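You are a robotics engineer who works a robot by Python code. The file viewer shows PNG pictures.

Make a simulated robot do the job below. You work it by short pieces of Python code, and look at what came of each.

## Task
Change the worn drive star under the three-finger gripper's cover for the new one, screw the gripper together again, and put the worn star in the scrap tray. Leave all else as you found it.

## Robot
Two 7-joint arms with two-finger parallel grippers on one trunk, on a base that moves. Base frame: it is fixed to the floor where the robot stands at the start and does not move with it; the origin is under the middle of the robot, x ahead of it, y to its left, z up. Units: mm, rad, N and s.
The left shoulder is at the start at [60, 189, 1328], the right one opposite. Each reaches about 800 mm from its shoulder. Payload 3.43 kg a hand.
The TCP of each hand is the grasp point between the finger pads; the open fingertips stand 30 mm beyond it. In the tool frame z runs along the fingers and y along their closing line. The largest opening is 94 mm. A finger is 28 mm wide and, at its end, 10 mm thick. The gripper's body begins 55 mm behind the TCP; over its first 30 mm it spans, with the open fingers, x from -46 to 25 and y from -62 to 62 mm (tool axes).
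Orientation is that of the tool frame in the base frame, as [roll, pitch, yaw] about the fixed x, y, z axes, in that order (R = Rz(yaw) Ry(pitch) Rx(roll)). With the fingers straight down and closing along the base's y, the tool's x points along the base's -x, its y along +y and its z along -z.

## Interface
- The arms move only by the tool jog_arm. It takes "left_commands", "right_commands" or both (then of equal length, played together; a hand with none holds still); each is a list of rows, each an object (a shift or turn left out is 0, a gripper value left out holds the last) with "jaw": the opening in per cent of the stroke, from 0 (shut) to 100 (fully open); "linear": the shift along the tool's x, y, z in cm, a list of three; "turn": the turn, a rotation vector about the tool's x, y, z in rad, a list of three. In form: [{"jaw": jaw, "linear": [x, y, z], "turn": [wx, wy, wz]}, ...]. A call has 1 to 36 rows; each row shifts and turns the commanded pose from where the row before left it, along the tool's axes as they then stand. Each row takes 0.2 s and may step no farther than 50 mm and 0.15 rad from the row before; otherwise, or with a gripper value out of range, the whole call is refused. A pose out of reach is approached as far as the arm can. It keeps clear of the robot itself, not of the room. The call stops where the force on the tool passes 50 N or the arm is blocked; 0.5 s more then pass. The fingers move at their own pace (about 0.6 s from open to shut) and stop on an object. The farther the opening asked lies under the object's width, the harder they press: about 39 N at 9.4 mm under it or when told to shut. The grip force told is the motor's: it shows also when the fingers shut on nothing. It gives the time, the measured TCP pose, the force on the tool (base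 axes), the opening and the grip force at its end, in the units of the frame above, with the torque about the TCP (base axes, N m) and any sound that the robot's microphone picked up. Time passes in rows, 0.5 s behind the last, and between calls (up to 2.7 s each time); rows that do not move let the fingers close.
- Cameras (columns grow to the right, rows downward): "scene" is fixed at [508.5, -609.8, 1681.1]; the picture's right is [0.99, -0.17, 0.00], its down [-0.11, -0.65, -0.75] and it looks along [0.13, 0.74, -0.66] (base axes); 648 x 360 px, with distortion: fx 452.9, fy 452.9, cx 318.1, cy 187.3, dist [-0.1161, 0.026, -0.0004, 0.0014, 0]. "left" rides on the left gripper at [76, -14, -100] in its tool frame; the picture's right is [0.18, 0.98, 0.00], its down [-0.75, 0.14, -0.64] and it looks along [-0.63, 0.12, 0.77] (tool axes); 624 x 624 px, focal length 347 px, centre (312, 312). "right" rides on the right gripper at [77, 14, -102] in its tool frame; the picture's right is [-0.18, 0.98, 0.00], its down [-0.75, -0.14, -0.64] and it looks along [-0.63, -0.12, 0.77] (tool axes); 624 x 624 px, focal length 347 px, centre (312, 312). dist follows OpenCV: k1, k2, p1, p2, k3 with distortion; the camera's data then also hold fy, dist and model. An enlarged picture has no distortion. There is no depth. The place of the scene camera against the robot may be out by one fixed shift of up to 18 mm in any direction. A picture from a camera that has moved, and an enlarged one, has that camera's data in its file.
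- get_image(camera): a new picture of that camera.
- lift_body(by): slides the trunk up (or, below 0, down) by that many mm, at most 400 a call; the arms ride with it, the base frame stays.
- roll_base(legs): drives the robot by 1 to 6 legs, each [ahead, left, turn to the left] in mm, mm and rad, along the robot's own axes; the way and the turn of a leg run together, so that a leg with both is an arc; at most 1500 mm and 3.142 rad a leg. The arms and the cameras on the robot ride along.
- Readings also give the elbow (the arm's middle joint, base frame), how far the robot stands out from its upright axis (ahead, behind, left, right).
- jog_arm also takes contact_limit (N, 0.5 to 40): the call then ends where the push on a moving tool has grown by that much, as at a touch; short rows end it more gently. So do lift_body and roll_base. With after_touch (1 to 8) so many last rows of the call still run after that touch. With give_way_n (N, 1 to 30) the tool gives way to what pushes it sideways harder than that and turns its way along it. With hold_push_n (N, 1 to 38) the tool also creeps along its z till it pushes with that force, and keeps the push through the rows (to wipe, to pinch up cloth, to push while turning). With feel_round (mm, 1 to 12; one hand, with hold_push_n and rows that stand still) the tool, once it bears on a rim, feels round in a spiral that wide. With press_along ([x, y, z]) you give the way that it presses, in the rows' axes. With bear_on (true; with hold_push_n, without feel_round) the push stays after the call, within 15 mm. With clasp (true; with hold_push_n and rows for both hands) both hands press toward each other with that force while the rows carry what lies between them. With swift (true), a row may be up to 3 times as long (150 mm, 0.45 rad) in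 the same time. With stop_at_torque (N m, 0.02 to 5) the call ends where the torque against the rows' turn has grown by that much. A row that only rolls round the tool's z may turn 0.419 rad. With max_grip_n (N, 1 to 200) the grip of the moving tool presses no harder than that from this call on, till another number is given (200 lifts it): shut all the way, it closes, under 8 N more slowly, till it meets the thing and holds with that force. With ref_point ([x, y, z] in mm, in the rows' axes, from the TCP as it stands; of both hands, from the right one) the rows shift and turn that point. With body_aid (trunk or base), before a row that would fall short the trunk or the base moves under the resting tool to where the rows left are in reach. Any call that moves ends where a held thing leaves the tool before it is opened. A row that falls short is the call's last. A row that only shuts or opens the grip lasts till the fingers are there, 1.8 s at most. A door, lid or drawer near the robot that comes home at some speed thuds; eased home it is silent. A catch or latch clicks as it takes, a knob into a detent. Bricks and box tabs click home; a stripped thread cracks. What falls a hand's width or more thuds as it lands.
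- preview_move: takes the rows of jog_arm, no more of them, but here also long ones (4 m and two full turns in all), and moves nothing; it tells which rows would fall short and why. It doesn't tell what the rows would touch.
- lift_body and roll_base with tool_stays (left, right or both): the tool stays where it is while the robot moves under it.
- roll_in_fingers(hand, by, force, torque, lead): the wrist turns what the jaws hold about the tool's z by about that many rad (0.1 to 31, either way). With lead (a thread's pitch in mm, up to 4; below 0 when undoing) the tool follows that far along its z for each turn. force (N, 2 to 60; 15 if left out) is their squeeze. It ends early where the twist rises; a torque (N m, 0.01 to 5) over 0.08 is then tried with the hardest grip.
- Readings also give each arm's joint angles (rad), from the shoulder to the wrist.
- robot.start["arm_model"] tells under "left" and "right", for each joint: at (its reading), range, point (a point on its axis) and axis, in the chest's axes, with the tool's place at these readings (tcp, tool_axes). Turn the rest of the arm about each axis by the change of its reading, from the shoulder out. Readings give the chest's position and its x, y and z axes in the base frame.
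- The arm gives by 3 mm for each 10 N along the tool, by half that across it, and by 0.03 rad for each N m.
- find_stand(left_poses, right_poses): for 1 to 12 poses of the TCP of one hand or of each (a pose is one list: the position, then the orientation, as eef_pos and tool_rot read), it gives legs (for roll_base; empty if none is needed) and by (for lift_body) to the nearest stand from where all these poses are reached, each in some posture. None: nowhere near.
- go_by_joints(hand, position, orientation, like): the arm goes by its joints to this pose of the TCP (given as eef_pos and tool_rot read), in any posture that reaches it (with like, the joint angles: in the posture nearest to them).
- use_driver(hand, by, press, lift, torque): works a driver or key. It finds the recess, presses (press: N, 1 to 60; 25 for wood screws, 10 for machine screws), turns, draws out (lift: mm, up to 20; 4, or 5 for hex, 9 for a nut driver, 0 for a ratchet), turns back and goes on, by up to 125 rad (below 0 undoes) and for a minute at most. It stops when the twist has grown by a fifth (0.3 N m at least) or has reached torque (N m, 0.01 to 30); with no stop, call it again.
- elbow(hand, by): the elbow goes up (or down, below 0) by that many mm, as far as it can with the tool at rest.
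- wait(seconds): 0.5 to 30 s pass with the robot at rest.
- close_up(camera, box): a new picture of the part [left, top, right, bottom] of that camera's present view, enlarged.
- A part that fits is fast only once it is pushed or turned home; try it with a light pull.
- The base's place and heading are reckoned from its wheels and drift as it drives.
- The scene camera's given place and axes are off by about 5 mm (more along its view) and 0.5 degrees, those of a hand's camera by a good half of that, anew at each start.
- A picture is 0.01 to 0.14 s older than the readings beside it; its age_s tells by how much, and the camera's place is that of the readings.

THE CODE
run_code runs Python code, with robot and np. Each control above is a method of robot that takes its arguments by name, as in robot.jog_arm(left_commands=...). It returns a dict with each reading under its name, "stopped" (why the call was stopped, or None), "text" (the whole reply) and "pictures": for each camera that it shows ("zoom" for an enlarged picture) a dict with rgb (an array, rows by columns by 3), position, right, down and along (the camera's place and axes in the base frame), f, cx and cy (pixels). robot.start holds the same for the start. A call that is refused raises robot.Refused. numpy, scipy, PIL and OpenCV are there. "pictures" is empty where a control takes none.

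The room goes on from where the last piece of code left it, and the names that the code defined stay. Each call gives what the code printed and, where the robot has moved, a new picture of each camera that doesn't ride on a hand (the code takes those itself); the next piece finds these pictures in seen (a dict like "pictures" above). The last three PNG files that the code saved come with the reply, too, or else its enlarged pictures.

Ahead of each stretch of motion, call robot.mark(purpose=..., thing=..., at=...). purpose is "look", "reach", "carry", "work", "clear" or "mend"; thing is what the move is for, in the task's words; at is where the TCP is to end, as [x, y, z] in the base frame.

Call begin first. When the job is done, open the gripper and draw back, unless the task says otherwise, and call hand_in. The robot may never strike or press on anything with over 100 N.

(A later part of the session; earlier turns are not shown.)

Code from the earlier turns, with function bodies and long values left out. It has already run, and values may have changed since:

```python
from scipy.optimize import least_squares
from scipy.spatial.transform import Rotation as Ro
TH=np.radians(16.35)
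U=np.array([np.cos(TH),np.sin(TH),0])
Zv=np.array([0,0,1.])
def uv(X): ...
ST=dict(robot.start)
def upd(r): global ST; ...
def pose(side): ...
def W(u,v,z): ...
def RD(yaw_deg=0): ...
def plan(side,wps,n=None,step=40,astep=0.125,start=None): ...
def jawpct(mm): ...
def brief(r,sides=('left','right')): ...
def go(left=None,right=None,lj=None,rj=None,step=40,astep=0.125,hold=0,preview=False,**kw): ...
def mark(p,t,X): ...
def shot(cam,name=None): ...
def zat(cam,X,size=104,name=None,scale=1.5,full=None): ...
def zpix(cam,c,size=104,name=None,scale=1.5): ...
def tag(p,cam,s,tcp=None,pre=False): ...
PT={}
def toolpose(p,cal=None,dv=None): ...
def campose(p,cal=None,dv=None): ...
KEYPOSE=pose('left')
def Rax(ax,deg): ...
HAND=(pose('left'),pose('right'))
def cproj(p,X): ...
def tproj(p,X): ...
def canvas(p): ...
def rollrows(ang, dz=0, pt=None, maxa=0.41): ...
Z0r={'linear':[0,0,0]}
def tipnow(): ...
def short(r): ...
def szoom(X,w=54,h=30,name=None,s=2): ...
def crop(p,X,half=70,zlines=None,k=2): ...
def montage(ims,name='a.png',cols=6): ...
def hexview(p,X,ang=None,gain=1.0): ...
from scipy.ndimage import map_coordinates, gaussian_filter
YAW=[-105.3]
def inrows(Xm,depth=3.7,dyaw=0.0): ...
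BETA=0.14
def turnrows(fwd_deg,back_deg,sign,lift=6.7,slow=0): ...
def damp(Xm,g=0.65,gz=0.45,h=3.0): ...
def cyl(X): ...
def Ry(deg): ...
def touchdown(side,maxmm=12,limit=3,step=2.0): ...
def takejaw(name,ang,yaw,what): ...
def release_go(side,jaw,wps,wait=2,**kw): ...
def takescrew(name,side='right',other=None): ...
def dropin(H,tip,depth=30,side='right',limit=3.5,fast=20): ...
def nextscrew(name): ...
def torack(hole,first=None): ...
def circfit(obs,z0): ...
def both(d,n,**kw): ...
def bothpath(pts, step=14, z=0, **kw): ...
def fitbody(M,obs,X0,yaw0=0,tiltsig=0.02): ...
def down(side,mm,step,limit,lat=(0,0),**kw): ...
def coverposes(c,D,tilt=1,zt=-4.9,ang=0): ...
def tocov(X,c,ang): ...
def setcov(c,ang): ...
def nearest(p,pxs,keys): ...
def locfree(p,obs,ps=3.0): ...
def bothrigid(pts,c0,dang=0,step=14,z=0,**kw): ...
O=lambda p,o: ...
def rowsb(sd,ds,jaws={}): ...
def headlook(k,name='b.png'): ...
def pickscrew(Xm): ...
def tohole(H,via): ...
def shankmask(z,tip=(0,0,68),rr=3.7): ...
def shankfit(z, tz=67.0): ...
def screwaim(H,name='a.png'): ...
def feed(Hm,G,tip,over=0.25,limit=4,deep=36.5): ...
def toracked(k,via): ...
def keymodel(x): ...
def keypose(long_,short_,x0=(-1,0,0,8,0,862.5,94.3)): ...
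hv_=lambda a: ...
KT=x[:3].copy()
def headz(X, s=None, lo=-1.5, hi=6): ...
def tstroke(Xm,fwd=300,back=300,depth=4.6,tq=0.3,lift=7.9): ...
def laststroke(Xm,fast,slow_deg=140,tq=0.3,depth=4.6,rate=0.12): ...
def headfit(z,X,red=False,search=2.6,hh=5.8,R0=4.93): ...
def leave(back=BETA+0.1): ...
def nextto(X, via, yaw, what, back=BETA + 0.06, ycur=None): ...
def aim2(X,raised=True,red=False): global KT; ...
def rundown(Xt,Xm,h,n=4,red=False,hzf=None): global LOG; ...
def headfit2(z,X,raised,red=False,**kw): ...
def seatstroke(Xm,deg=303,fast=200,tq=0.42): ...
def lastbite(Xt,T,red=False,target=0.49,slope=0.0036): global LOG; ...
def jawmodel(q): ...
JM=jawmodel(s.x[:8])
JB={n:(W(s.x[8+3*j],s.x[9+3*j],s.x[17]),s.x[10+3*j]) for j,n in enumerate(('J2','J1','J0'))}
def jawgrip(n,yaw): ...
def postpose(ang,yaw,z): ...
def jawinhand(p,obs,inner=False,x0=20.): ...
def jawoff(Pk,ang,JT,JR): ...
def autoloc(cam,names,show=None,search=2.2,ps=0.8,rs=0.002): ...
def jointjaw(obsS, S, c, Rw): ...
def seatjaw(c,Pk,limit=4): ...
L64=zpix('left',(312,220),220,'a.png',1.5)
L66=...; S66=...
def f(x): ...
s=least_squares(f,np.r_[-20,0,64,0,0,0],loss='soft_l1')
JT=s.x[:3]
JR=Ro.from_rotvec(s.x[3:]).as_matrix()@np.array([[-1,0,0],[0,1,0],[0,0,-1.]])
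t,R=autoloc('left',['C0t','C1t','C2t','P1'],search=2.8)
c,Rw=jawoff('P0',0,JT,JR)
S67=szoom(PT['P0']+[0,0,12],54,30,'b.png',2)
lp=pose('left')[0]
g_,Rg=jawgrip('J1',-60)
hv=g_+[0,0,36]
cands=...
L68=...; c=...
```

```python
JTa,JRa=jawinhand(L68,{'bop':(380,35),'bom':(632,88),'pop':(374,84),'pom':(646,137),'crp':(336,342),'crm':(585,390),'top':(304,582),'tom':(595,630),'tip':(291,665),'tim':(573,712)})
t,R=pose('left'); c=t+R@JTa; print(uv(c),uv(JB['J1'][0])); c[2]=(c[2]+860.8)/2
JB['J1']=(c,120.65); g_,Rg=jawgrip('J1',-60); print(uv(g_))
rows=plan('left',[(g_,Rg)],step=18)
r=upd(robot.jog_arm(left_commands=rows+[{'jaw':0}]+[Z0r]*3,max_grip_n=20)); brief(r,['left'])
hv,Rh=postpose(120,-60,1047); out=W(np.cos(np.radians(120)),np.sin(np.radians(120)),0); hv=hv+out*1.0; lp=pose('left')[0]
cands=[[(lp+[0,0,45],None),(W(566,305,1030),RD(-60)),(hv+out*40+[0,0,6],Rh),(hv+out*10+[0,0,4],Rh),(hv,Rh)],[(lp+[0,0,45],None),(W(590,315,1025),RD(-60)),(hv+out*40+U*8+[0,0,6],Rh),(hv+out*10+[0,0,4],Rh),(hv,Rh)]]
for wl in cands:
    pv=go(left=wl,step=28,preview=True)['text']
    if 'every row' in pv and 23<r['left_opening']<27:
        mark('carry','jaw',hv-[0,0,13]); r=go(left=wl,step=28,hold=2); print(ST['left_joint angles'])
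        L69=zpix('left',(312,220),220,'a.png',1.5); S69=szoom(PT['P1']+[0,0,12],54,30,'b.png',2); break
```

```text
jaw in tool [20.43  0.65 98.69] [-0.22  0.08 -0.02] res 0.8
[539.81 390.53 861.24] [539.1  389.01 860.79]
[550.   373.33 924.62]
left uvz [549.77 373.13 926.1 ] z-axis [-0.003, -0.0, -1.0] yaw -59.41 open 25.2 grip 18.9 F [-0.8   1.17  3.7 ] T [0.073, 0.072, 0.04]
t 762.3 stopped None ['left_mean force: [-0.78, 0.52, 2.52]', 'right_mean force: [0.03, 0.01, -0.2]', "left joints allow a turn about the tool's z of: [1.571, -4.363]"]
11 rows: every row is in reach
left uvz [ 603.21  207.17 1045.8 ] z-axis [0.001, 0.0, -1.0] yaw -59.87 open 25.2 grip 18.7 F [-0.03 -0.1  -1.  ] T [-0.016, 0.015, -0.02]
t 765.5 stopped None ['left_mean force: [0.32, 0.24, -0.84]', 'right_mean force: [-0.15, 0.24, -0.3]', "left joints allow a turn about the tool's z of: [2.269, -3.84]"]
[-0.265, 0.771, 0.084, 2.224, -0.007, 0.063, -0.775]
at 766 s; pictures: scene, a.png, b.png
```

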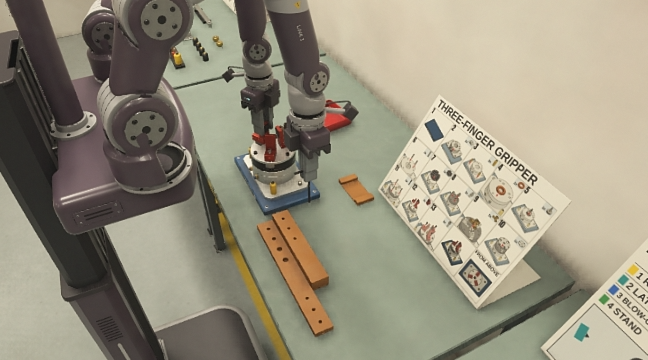

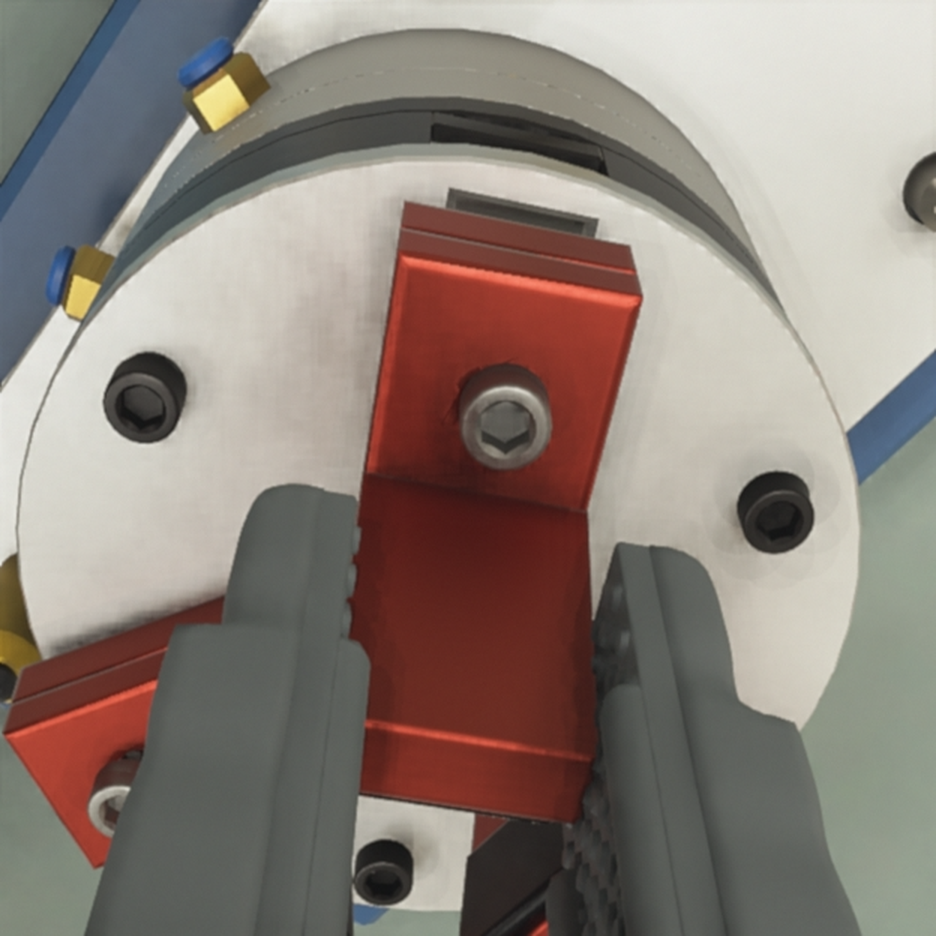

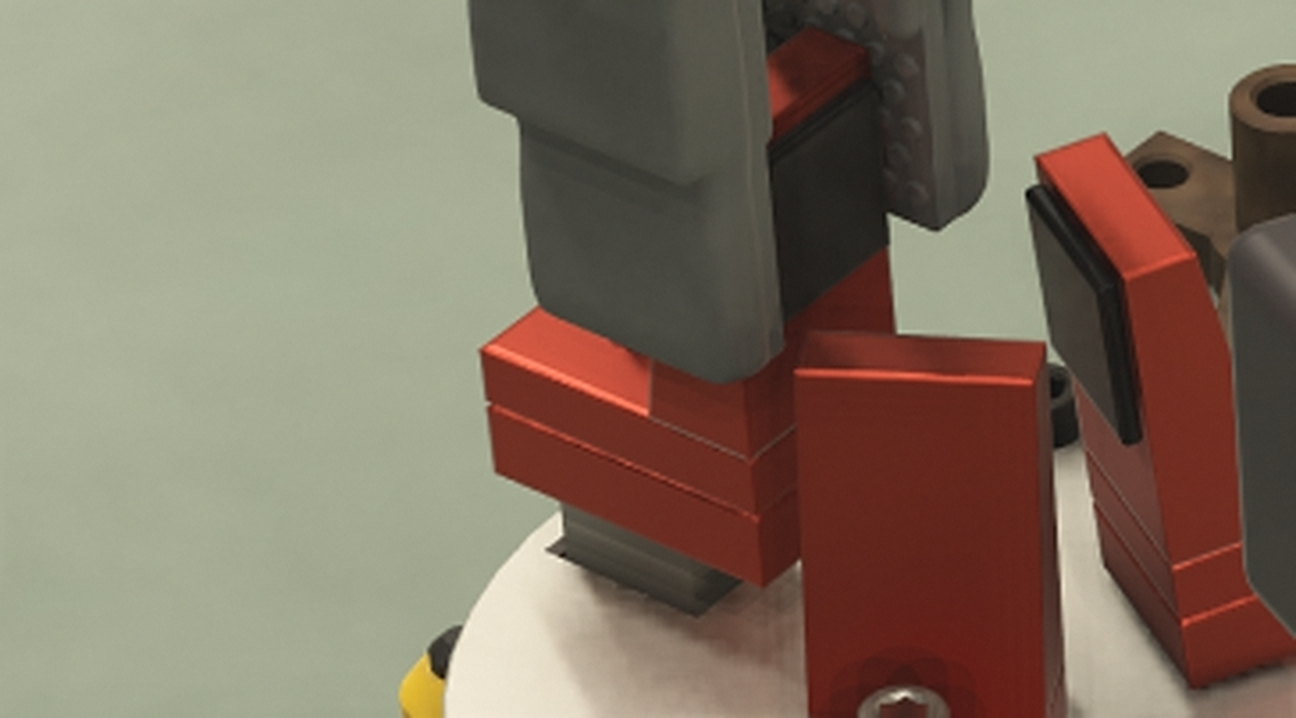

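```python
t,R=autoloc('left',['C0t','C1t','C2t'],show='c.png',search=2.8)
JT,JR=jawinhand(L69,{'bop':(405,201),'bom':(630,246),'pop':(399,256),'pom':(643,297),'crp':(365,474),'crm':(588,513)})
c,Rw=jawoff('P1',120,JT,JR)
oS={'pop':(479,349),'bop':(496,472),'bip':(764,588),'crp':(650,415)}
print({k:(cproj(S69,c+Rw@JM[k])-px).round(1).tolist() for k,px in oS.items()})
c2=jointjaw(oS,S69,c,Rw); print('joint',uv(c2-PT['P1']))
if np.linalg.norm(c2-c)<1.0 and np.linalg.norm((c2-PT['P1'])[:2])<4:
    r=seatjaw(c2,'P1')
    t,R=autoloc('left',['C0t','C1t','C2t'],search=2.8); c,Rw=jawoff('P1',120,JT,JR)
    L70=zpix('left',(312,220),220,'a.png',1.5); S70=szoom(PT['P1']+[0,0,12],54,30,'b.png',2); print(cproj(L70,PT['J1']+[0,0,4]))
```

```text
left autoloc ['C0t', 'C1t', 'C2t'] dv [ 0.75  0.08 -0.74] [0.03 0.   0.03] res [0.04 0.07 0.03]
jaw in tool [19.31  0.26 64.27] [-0.04  0.16 -0.11] res 2.4
jaw bottom centre off post [-0.3  -0.73  2.03] angle 120.31 tilt [ 0.01 -0.14]
{'pop': [0.3, -4.0], 'bop': [-2.3, -1.9], 'bip': [-1.9, -2.1], 'crp': [1.2, 3.1]}
joint [-0.26 -0.79  1.85]
left uvz [ 604.12  210.97 1035.8 ] z-axis [0.001, -0.001, -1.0] yaw -59.7 open 25.2 grip 18.8 F [-0.62  0.39  0.1 ] T [-0.015, -0.016, 0.01]
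t 767.6 stopped stopped in row 7 (left hand): the force on the tool changed by as much as was asked; the commanded pose now lies on the row's line, as far along as the tool got ["left joints allow a turn about the tool's z of: [2.443, -4.014]", "stopped in row 7 (left hand): the force on the tool changed by as much as was asked; the commanded pose now lies on the row's line, as far along as the tool got"]
left autoloc ['C0t', 'C1t', 'C2t'] dv [-0.04 -0.8  -0.6 ] [0.   0.03 0.  ] res [0.08 0.07 0.01]
jaw bottom centre off post [ 0.1   1.43 -8.9 ] angle 120.37 tilt [ 0.02 -0.17]
[492.42 446.86]
at 768 s; pictures: scene, c.png, a.png, b.png
```

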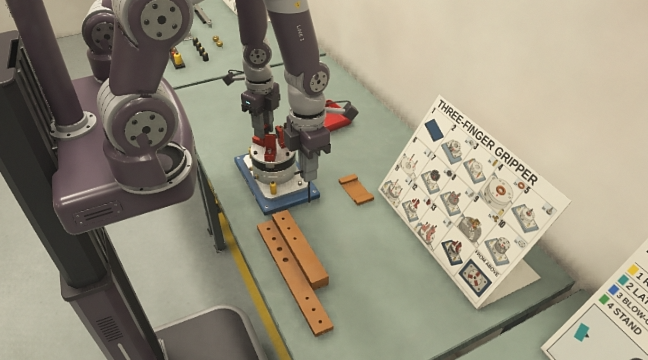

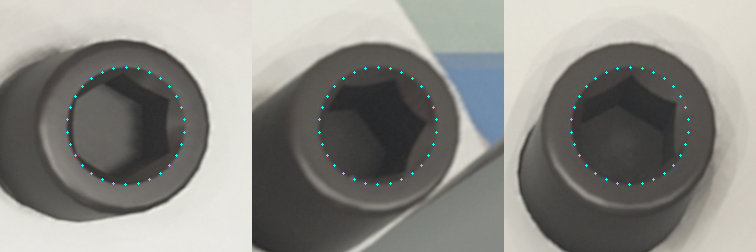

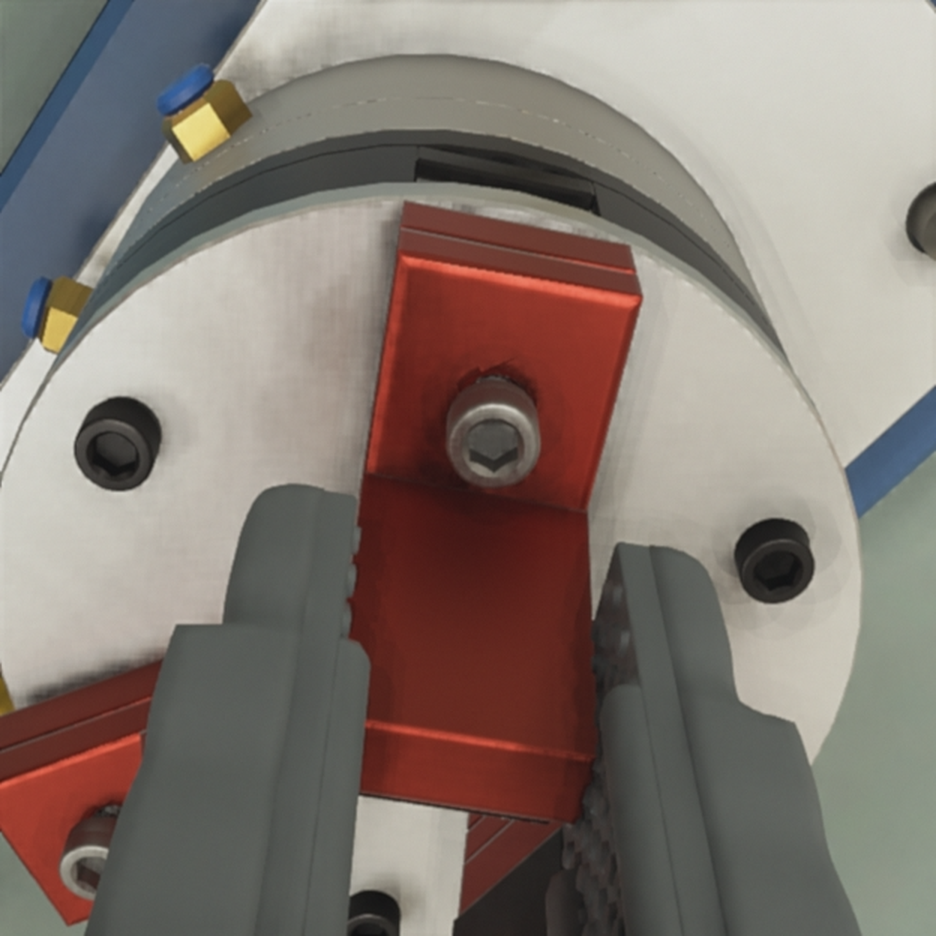

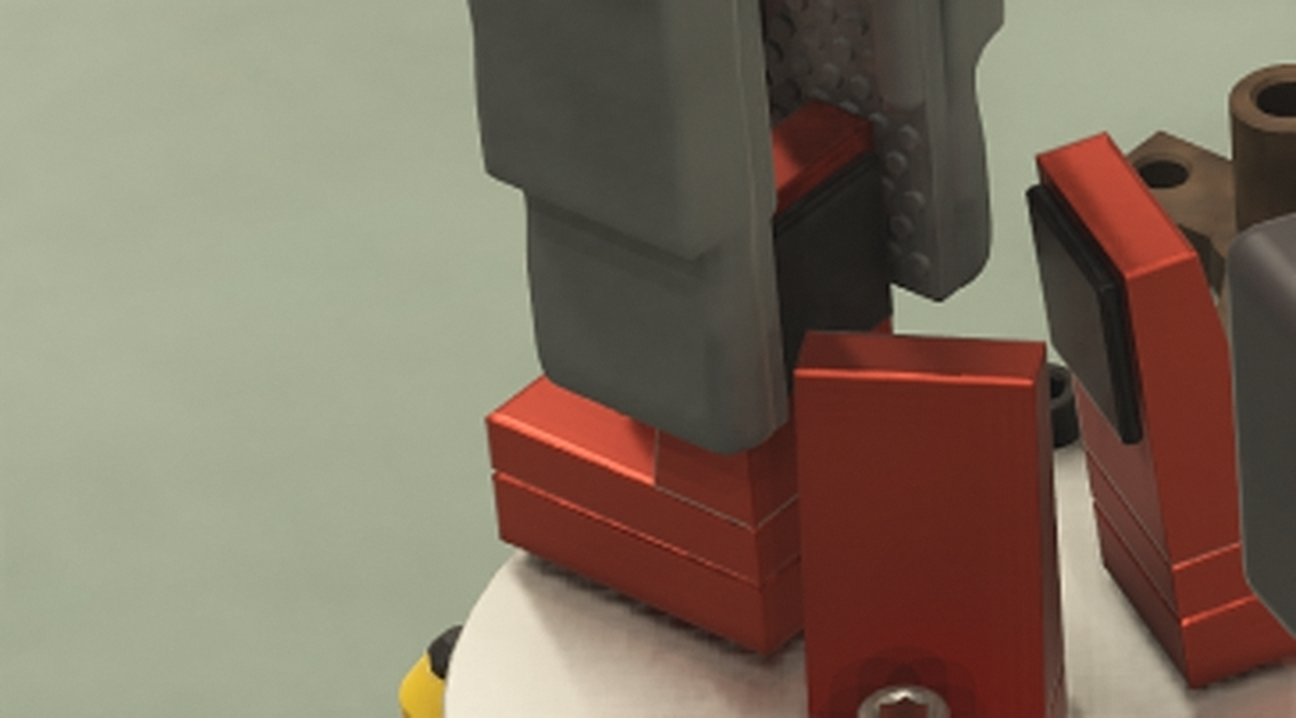

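```python
print({k:(uv(v[0]),uv(v[1][:,2])) if isinstance(v,tuple) else v for k,v in HAND.items()} if isinstance(HAND,dict) else [(uv(v[0]),uv(v[1][:,2])) for v in HAND]); print(uv(KEYPOSE[0]),uv(KEYPOSE[1][:,2]))
lp,R=pose('left'); RA=Rax(U,-45)@RD(-90)
first=[{'linear':[float(x) for x in R.T@W(-0.1,-1.2,-0.2)/10]},Z0r,{'jaw':jawpct(36)},Z0r]
lp2=lp+W(-0.1,-1.2,0)
wps=[(lp2+[0,0,34],None),(W(618,290,1085),Rax(U,-15)@RD(-70)),(W(640,400,1105),RA)]
rows=first+plan('left',wps,step=36,start=(lp2,R))
pv=robot.preview_move(left_commands=rows)['text']; print(pv)
if 'every row' in pv:
    mark('clear','jaw',W(640,400,1105))
    r=upd(robot.jog_arm(left_commands=rows)); brief(r); print(ST['left_joint angles'],uv(np.array(ST['left_elbow'])))
    S71=szoom(W(617,185,1000),72,40,'b.png',2); R71=shot('right','a.png')
```

```text
[(array([ 639.75,   97.24, 1102.4 ]), array([ 0.  , -0.71, -0.71])), (array([ 637.24,   36.49, 1133.1 ]), array([-0.  ,  0.7 , -0.71]))]
[781.65  49.15 897.9 ] [-0. -0. -1.]
left hand would fall short: row 14, 15 (row 14: joint 6 at its end (1 is at the shoulder); short by 8.0 mm and 0.052 rad; another posture of the arm reaches the last pose; with body_aid the robot looks for a place from which the rows are in reach)
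at 768 s; pictures: scene
```

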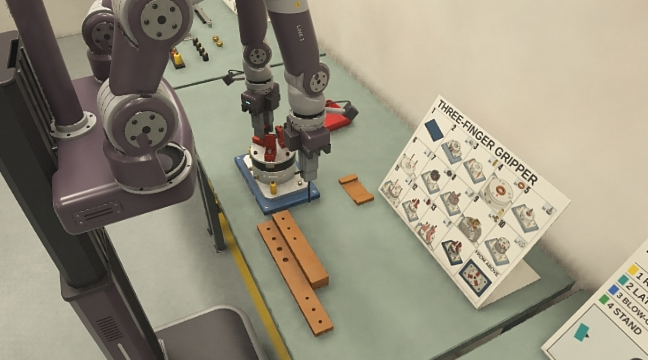

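```python
for WP,tl in((W(660,410,1085),-20),(W(690,410,1075),-15)):
    wps=[(lp2+[0,0,34],None),(W(625,290,1080),Rax(U,tl/3)@RD(-70)),(WP,Rax(U,tl)@RD(-90))]
    rows=first+plan('left',wps,step=36,start=(lp2,R))
    more=plan('left',[(W(645,200,1125),Rax(U,-38)@RD(-90)),(W(640,95,1105),RA)],step=45,start=wps[-1])
    pv=robot.preview_move(left_commands=rows+more)['text']; print(len(rows),pv)
    if 'every row' in pv: break
```

```text
13 every row is in reach
at 768 s; pictures: scene
```

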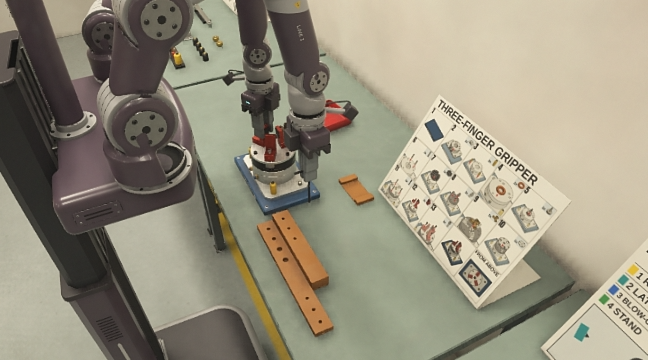

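```python
mark('clear','jaw',WP)
r=upd(robot.jog_arm(left_commands=rows)); brief(r); print(ST['left_joint angles'],uv(np.array(ST['left_elbow'])))
S71=szoom(W(617,185,1000),72,40,'b.png',2); L71=shot('left','c.png')
TJ={k:W(*(uv(PT[k])[:2]*0.5+uv(PT['P'+k[1]])[:2]*0.5),993.3) for k in('J0','J1','J2')}; print({k:uv(v) for k,v in TJ.items()})
ims=[hexview(L64,TJ['J2']+[0,0,4]),hexview(L70,TJ['J1']+[0,0,4])]
z=zat('left',TJ['J0']+[0,0,4],60); ims.append(hexview(z,TJ['J0']+[0,0,4])); z=zat('left',TJ['J1']+[0,0,4],60); ims.append(hexview(z,TJ['J1']+[0,0,4]))
s=szoom(TJ['J2'],27,15,None,1); ims.append(hexview(s,TJ['J2']+[0,0,4])); montage(ims,'a.png')
```

```text
left uvz [ 660.12  409.33 1086.3 ] z-axis [-0.003, -0.344, -0.939] yaw -90.35 open 36.1 grip 0.1 F [-0.24 -1.18  0.4 ] T [0.006, 0.019, -0.01]
right uvz [ 604.68  -71.3  1104.3 ] z-axis [-0.015, -0.032, -0.999] yaw -176.53 open 4.2 grip 39.1 F [ 0.76 -0.95 -0.5 ] T [0.006, 0.019, 0.01]
t 771.2 stopped None ["left joints allow a turn about the tool's z of: [0.524, -5.411]"]
[0.499, 0.716, 0.25, 1.735, 0.503, 0.679, -2.51] [ 527.69  407.64 1508.8 ]
{'J0': array([661.84, 185.89, 993.3 ]), 'J1': array([594.81, 224.41, 993.3 ]), 'J2': array([595.01, 147.09, 993.3 ])}
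at 771 s; pictures: scene, b.png, c.png, a.png
```

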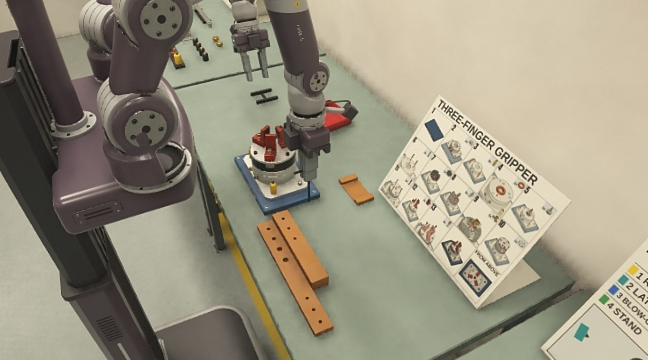

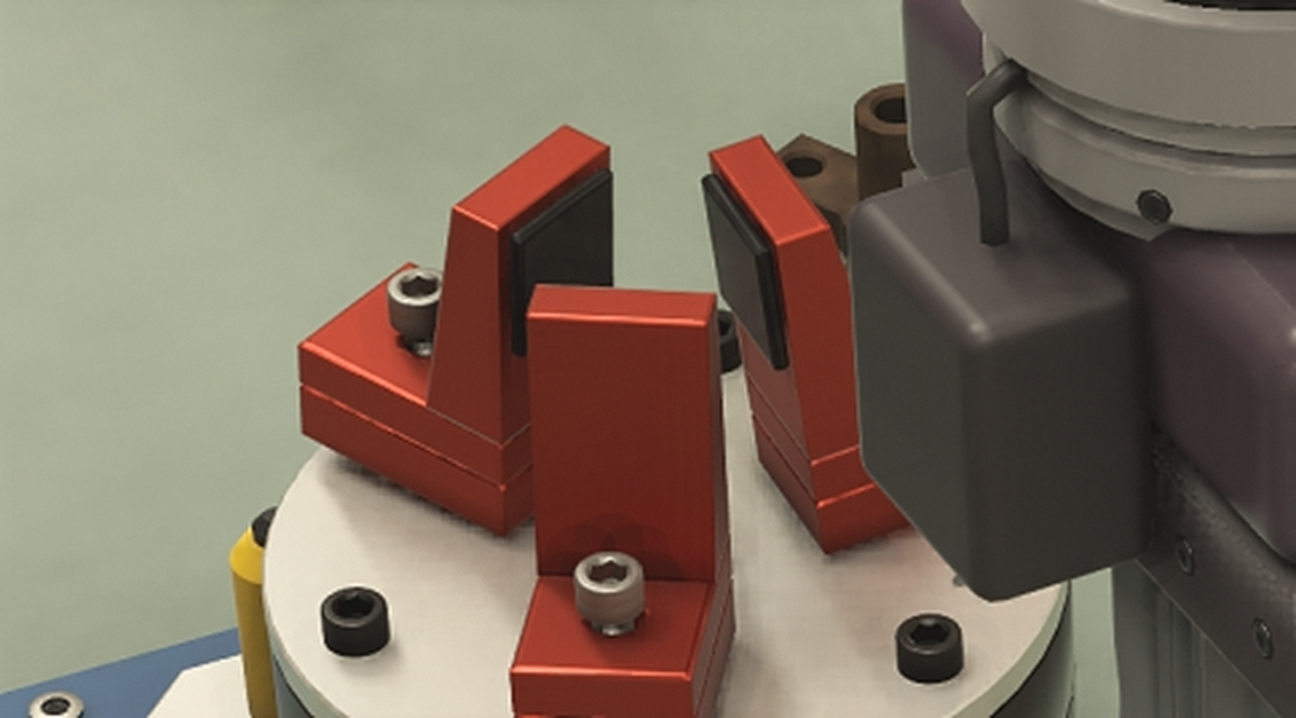

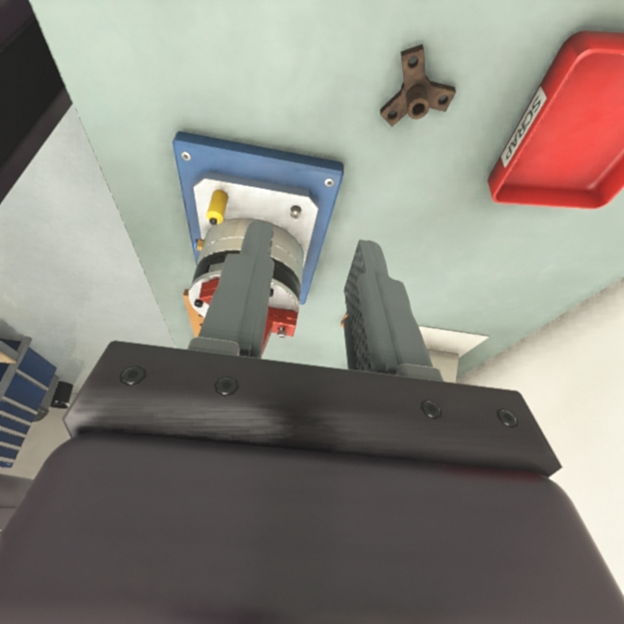

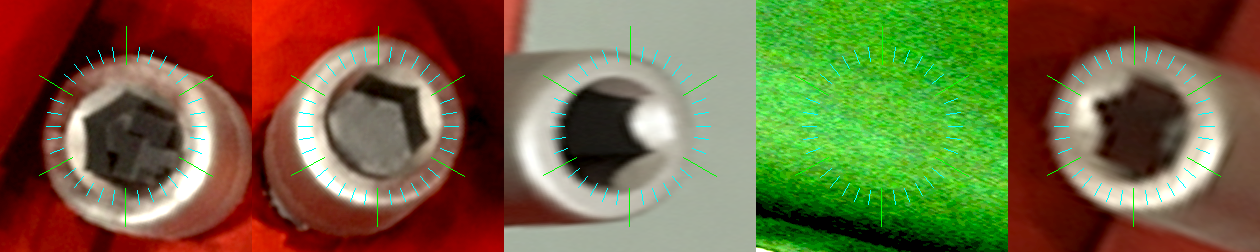

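```python
X=TJ['J2']+[0,0,4]; Rk=RD(183)
wps=[(W(592,90,1009)-Rk@KT,Rk),(X+[0,0,4]-Rk@KT,Rk)]
pv=go(right=wps,step=34,preview=True)['text']
if 'every row' in pv:
    mark('work','jaw screw',X+[0,0,96])
    r=go(right=wps,step=34,hold=2); YAW[0]=183
    LOG=[]; Xm,z=aim2(X,red=True); montage(LOG+[hexview(z,Xm)],'a.png')
    S72=szoom(X,54,30,'b.png',2); t,R=pose('right'); print(cproj(S72,t+R@KT),cproj(S72,X))
```

```text
9 rows: every row is in reach
right uvz [ 592.63  145.87 1099.5 ] z-axis [0.001, -0.003, -1.0] yaw -176.87 open 4.2 grip 38.8 F [0.03 0.1  0.  ] T [0.006, 0.019, -0.01]
t 773.6 stopped None ['left_mean force: [-0.11, 0.12, 0.02]', 'right_mean force: [0.59, 1.01, -0.31]', "right joints allow a turn about the tool's z of: [5.411, -0.524]"]
  aim: head [ 0.26 -0.88] sc 1.1 tip off [-1.82  0.27  2.58] KT [ 1.03 -0.2  99.75] sk 0.71
[650.69 367.14] [663.99 379.5 ]
at 774 s; pictures: scene, a.png, b.png
```

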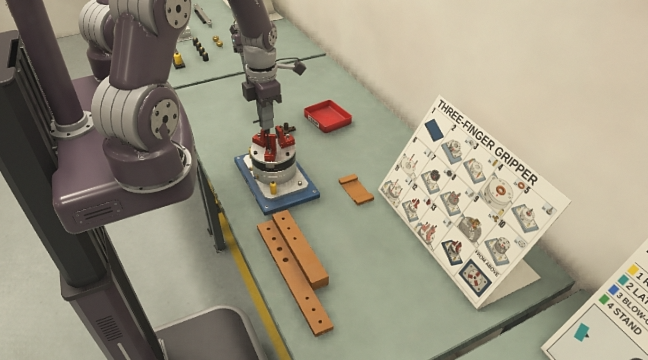

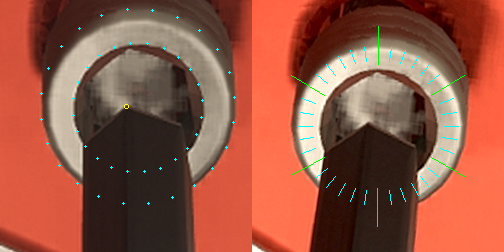

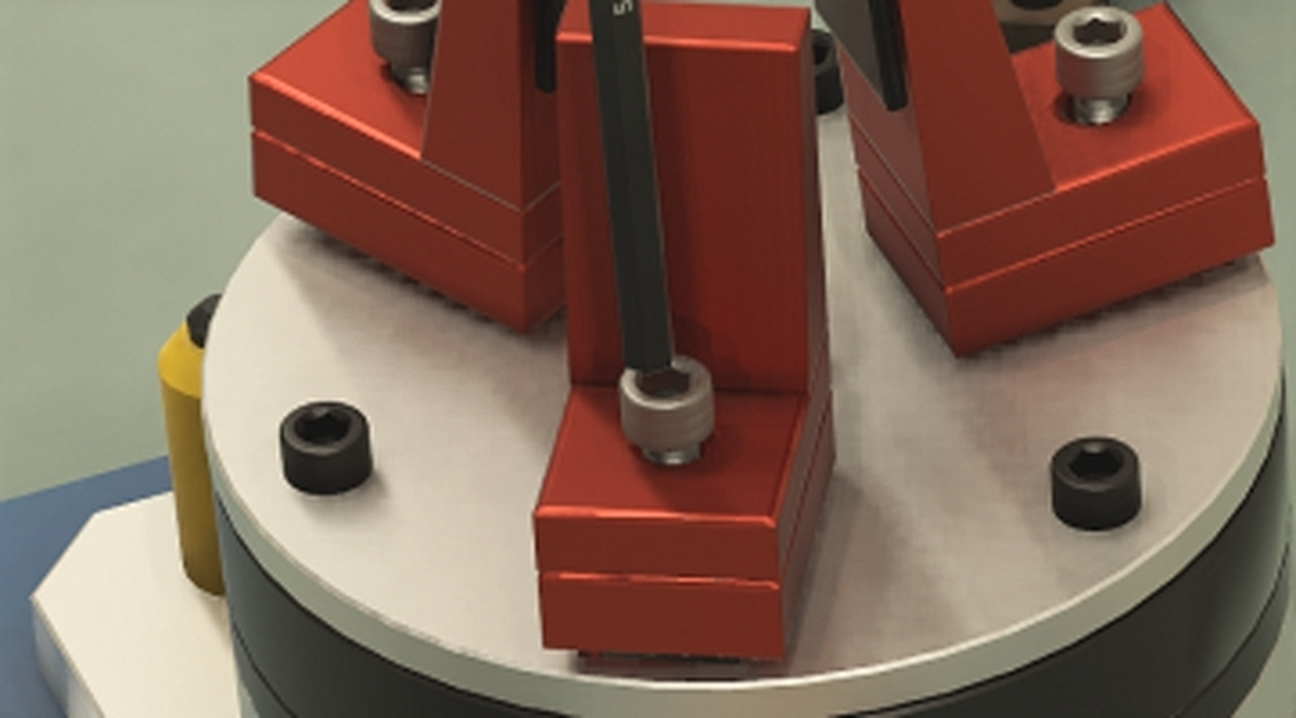

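```python
def headzr(X,s=None,lo=-1.5,hi=6,sides=(1,-1)):
    s=s or szoom(X,27,15,None,1); rgb=s['rgb'].astype(float); a=gaussian_filter((rgb[...,0]-rgb[...,1])/(rgb.sum(2)/3+15),0.8); q=dict(s); q['s']=1
    I=lambda P:map_coordinates(a,[P[...,1]-.5,P[...,0]-.5],order=1,mode='nearest')
    o,_=campose(s); d=(X-o)*[1,1,0]; d/=np.linalg.norm(d); e=np.cross(Zv,d); P=[];n=[]
    for sg in sides:
        for t,dz in [(t,-0.35) for t in np.arange(38,85,5)]+[(t,-5.8) for t in np.arange(105,146,5)]:
            w=np.cos(np.radians(t))*d+sg*np.sin(np.radians(t))*e; p1=cproj(q,X+4.9*w+[0,0,dz]); p2=cproj(q,X+5.3*w+[0,0,dz]); P.append(p1); n.append((p2-p1)/np.linalg.norm(p2-p1))
    P=np.array(P);n=np.array(n); c=cproj(q,X); ez=cproj(q,X+[0,0,1])-c; ee=cproj(q,X+e)-c
    H,E=np.meshgrid(np.arange(lo,hi,0.03),np.arange(-1,1.01,0.05),indexing='ij'); O=H[...,None,None]*ez+E[...,None,None]*ee
    sc=(I(P+O+1.5*n)-I(P+O-1.5*n)).mean(-1); i=np.unravel_index(sc.argmax(),sc.shape); return round(float(H[i]),2),round(float(E[i]),2),round(float(sc.max()),2)
print({k:headzr(TJ[k],sides=(1,) if k=='J1' else (1,-1)) for k in TJ})
r=upd(robot.jog_arm(right_commands=inrows(Xm-U*0.1,5.0)+[Z0r])); short(r)
S73=szoom(X,54,30,None,2); R73=zat('right',X,80)
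montage([crop(S73,X,63,zlines=range(0,10,2)),crop(R73,X,126,k=1)],'a.png'); print(tipnow()-uv(Xm),headzr(TJ['J2']))
```

```text
{'J0': (3.81, 0.4, 0.27), 'J1': (4.11, -0.2, 0.4), 'J2': (3.96, 0.05, 0.38)}
t 774.6 tip [594.59 146.92 993.75] yaw -176.9 meanF [ 0.16  0.1  -0.09] T 0.02 open 4.2 None
[-0.68  0.71 -3.55] (3.99, -0.05, 0.4)
at 775 s; pictures: scene, a.png
```

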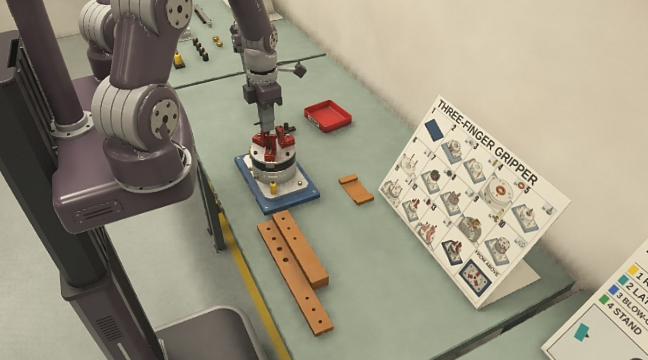

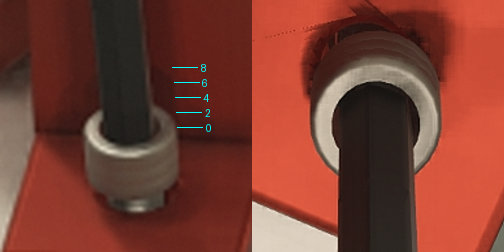

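```python
rows=[{'linear':[0,0,0.2]}]+turnrows(300,300,+1,lift=8.4,slow=0)
r=upd(robot.jog_arm(right_commands=rows+[Z0r],stop_at_torque=0.3)); short(r)
hz=headzr(TJ['J2']); print(hz); h=hz[0]
LOG=[]; Xm,z=aim2(TJ['J2']+[0,0,h],red=True); s=szoom(X,54,30,None,2); t,R=pose('right')
im,d=canvas({**s,'s':1}); 
montage([crop(s,TJ['J2'],63,zlines=range(0,6,1))]+LOG,'a.png')
s=szoom(X,27,15,None,2); im,d=canvas(s); t,R=toolpose(z)
for a in range(0,360,60): q=cproj(s,t+R@(KT+hv_(a))); d.ellipse([q[0]-2,q[1]-2,q[0]+2,q[1]+2],fill='cyan')
im.crop((450,180,850,540)).save('b.png')
```

```text
t 781.5 tip [594.93 147.52 997.54] yaw -177.0 meanF [-0.27 -1.28 -0.5 ] T -0.02 open 4.2 None
(3.27, -0.15, 0.37)
  aim: head [0.92 0.26] sc 1.11 tip off [-1.54  0.39  1.14] KT [ 1.03 -0.15 99.75] sk 0.68
at 782 s; pictures: scene, a.png, b.png
```

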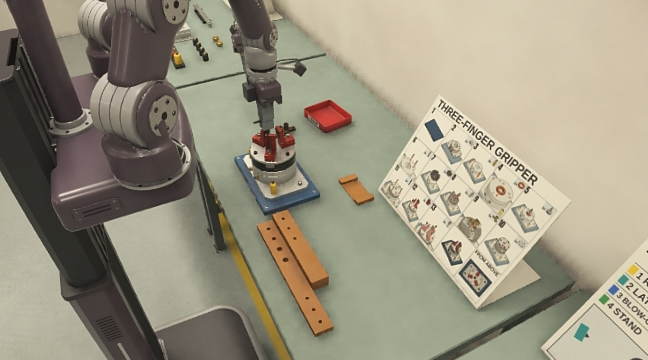

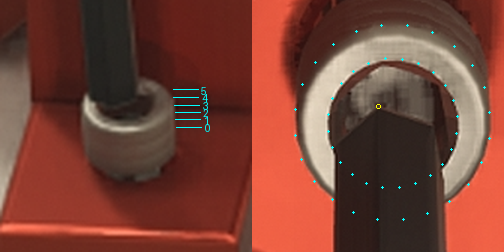

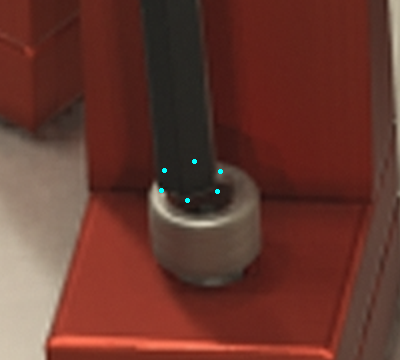

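```python
KT=KT+[0.17,0,-0.45]
def rundown(Xt,Xm,h,n=4,red=False,hzf=None,first=True,thr=0.2):
    global LOG
    ims=[]; hzf=hzf or headz
    for i in range(n):
        f0=first and i==0
        r=tstroke(damp(Xm,0.85 if f0 else 0.65,0.9 if f0 else 0.6),depth=5.3 if f0 else 4.6,lift=8.8 if f0 else 8.2)
        if r['stopped']: break
        hz=hzf(Xt); print('   h expected',round(h-0.83,2),'seen',hz); ok=abs(hz[0]-(h-0.83))<0.35; h=hz[0] if hz[2]>thr else h-0.83
        Xm,z=aim2(Xt+[0,0,h],raised=h>1 or red,red=red); ims.append(crop(szoom(Xt),Xt,63,zlines=range(0,6,1)))
        if not ok: print('HALT'); break
    montage(ims+LOG[-len(ims):],'a.png',cols=max(1,len(ims))); return Xm,h
LOG=[]; Xm,h=rundown(TJ['J2'],Xm,3.2,n=3,red=True,hzf=headzr,first=False)
S74=szoom(TJ['J2'],54,30,'b.png',2)
```

```text
t 790.6 tip [596.99 146.51 997.5 ] yaw -176.9 meanF [-0.52 -0.37  0.4 ] T 0.0 open 4.2 None
   h expected 2.37 seen (2.67, -0.2, 0.35)
  aim: head [ 0.74 -0.04] sc 0.89 tip off [ 0.76 -0.5   1.82] KT [ 1.5  -0.25 99.3 ] sk 0.82
t 798.2 tip [596.89 146.71 998.4 ] yaw -177.0 meanF [-0.44 -0.08 -0.5 ] T -0.01 open 4.2 None
   h expected 1.84 seen (1.86, -0.25, 0.37)
  aim: head [0.8 0.5] sc 1.08 tip off [ 0.23 -0.42  3.52] KT [ 1.55 -0.15 99.3 ] sk 1.0
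t 806.6 tip [595.87 147.66 996.29] yaw -177.0 meanF [ 0.64  0.75 -0.7 ] T -0.02 open 4.2 None
   h expected 1.03 seen (1.17, 0.0, 0.36)
  aim: head [0.74 0.68] sc 1.1 tip off [-1.13  0.45  2.12] KT [ 1.6  -0.15 99.3 ] sk 0.88
at 807 s; pictures: scene, a.png, b.png
```

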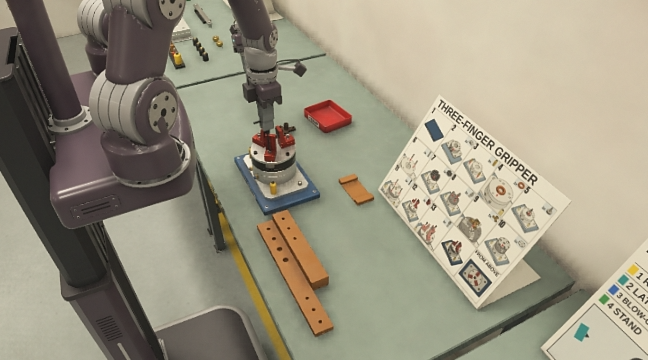

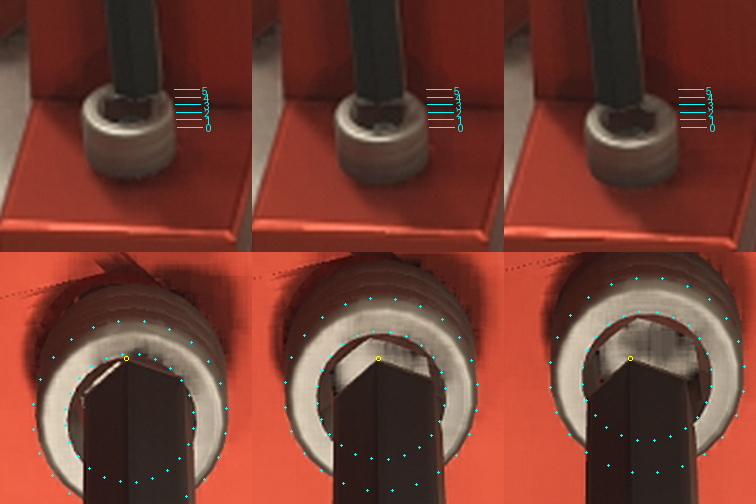

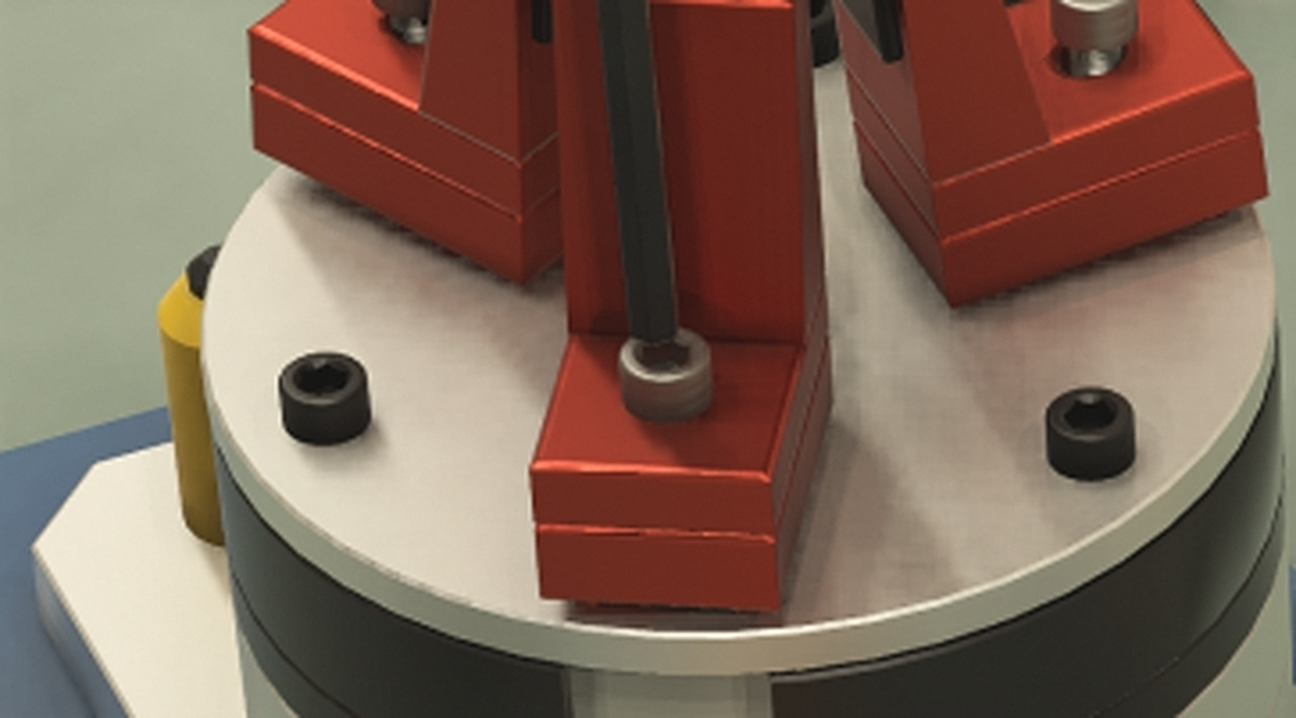

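```python
r=seatstroke(damp(Xm),deg=306,fast=230); print(headzr(TJ['J2']))
S75=szoom(TJ['J2'],54,30,'b.png',2)
```

```text
t 811.5 tip [596.58 147.23 990.4 ] yaw -122.7 meanF [-2.02  0.59  2.4 ] T 0.12 open 4.2 None
(0.42, -0.05, 0.37)
at 811 s; pictures: scene, b.png
```

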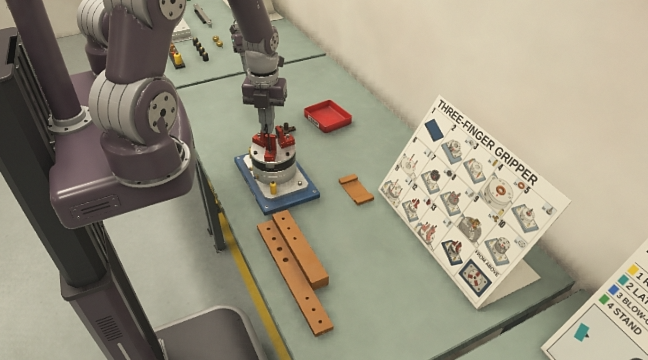

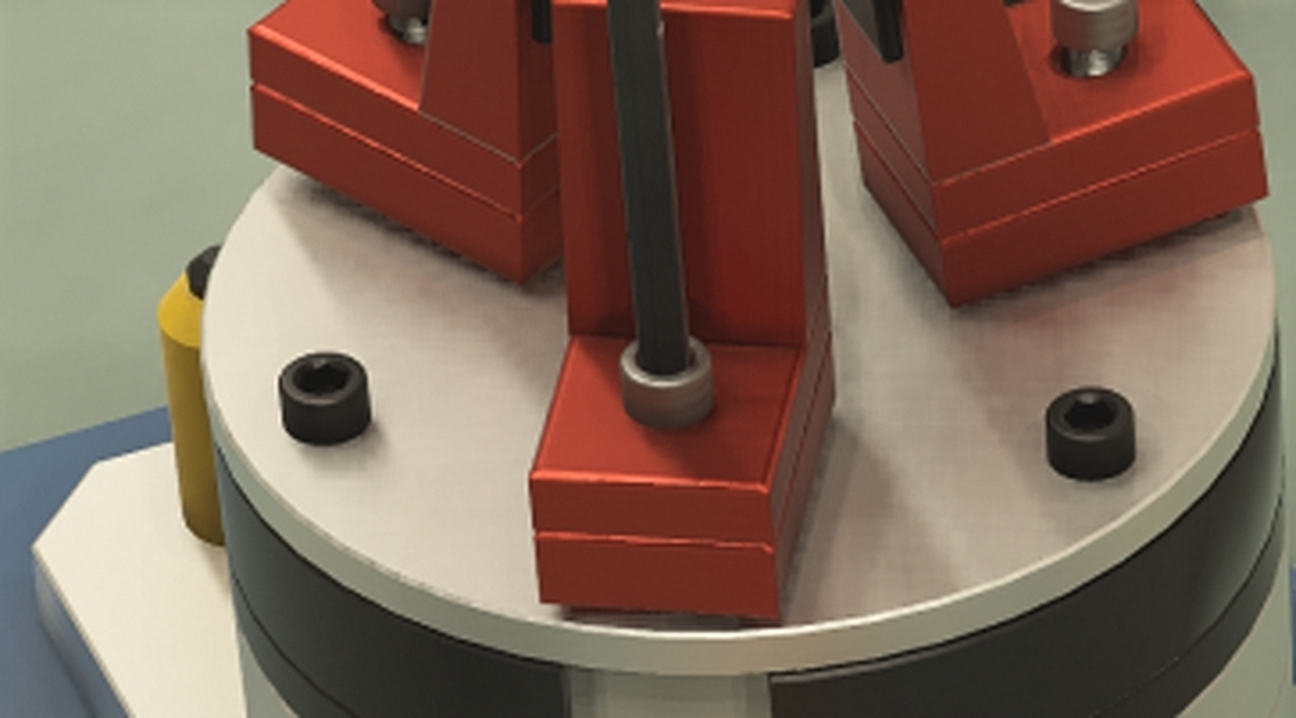

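```python
ims=[]
for nm in('S4','S5','S5b','S6','S7','S9','S10','S11','S12','S75'):
    s=globals()[nm]
    try:
        if s.get('cam')!='scene': s=tag(dict(s),'scene',2)
        c=cproj({**s,'s':1},TJ['J2']); hh,ww=s['rgb'].shape[:2]
        if 40<c[0]<ww-40 and 40<c[1]<hh-40:
            print(nm,round(s['f']),headzr(TJ['J2'],s)); ims.append(crop(s,TJ['J2'],50,zlines=[0],k=3))
    except Exception as e: print(nm,e)
montage(ims,'a.png',cols=4)
```

```text
S4 2679 (0.21, -0.15, 0.42)
S5 2679 (1.95, 0.05, 0.42)
S5b 5382 (1.68, 0.05, 0.37)
S6 5366 (3.54, 0.0, 0.41)
S7 5366 (3.54, 0.0, 0.4)
S9 5366 (3.57, 0.55, 0.43)
S10 2667 (3.72, 0.45, 0.45)
S11 5366 (3.93, 0.65, 0.46)
S12 5366 (3.96, 0.65, 0.45)
S75 5366 (0.51, 0.0, 0.39)
at 811 s; pictures: a.png
```

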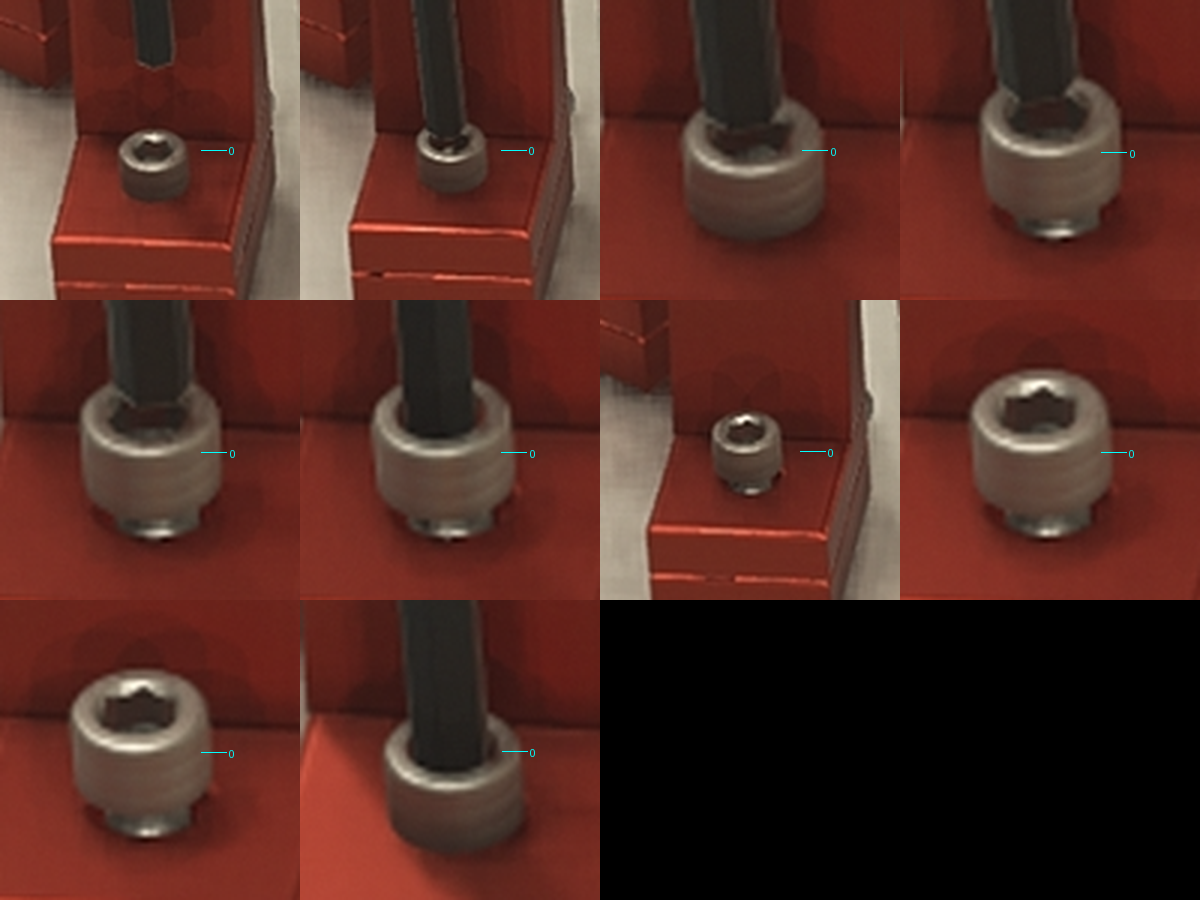

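```python
def bite(Xt,T,more,back=180,red=True,tq=0.36):
    global LOG
    rows=[{'linear':[0,0,-0.1],'turn':[0,0,-BETA-0.1*T]},{'linear':[0,0,-0.72]},Z0r]+rollrows(-np.radians(back))+[Z0r,Z0r]
    r=upd(robot.jog_arm(right_commands=rows)); short(r)
    LOG=[]; Xm,z=aim2(Xt,raised=red,red=red)
    rows=inrows(damp(Xm,0.8,0.7),4.9)+rollrows(np.radians(more+11),0,maxa=0.13)+[Z0r]
    r=upd(robot.jog_arm(right_commands=rows,stop_at_torque=tq)); short(r)
    print([l for l in r['text'].split('\n') if 'right_w' in l or 'sound' in l or 'crack' in l]); montage(LOG,'a.png'); return r
r=bite(TJ['J2'],0.12,95); print(headzr(TJ['J2'])); S76=szoom(TJ['J2'],54,30,'b.png',2)
```

```text
t 814.5 tip [596.68 147.1  996.99] yaw 65.9 meanF [ 0.06 -0.18 -0.28] T -0.01 open 4.2 None
  aim: head [ 0.26 -0.04] sc 1.06 tip off [0.82 0.52 3.93] KT [ 1.5 -0.  99.3] sk 0.72
t 818.6 tip [595.65 147.49 988.99] yaw -39.6 meanF [-1.21  1.19  6.  ] T 0.32 open 4.3 None
['right_wrist_torque: [-0.08, 0.09, 0.32]']
(0.36, -0.3, 0.38)
at 819 s; pictures: scene, a.png, b.png
```

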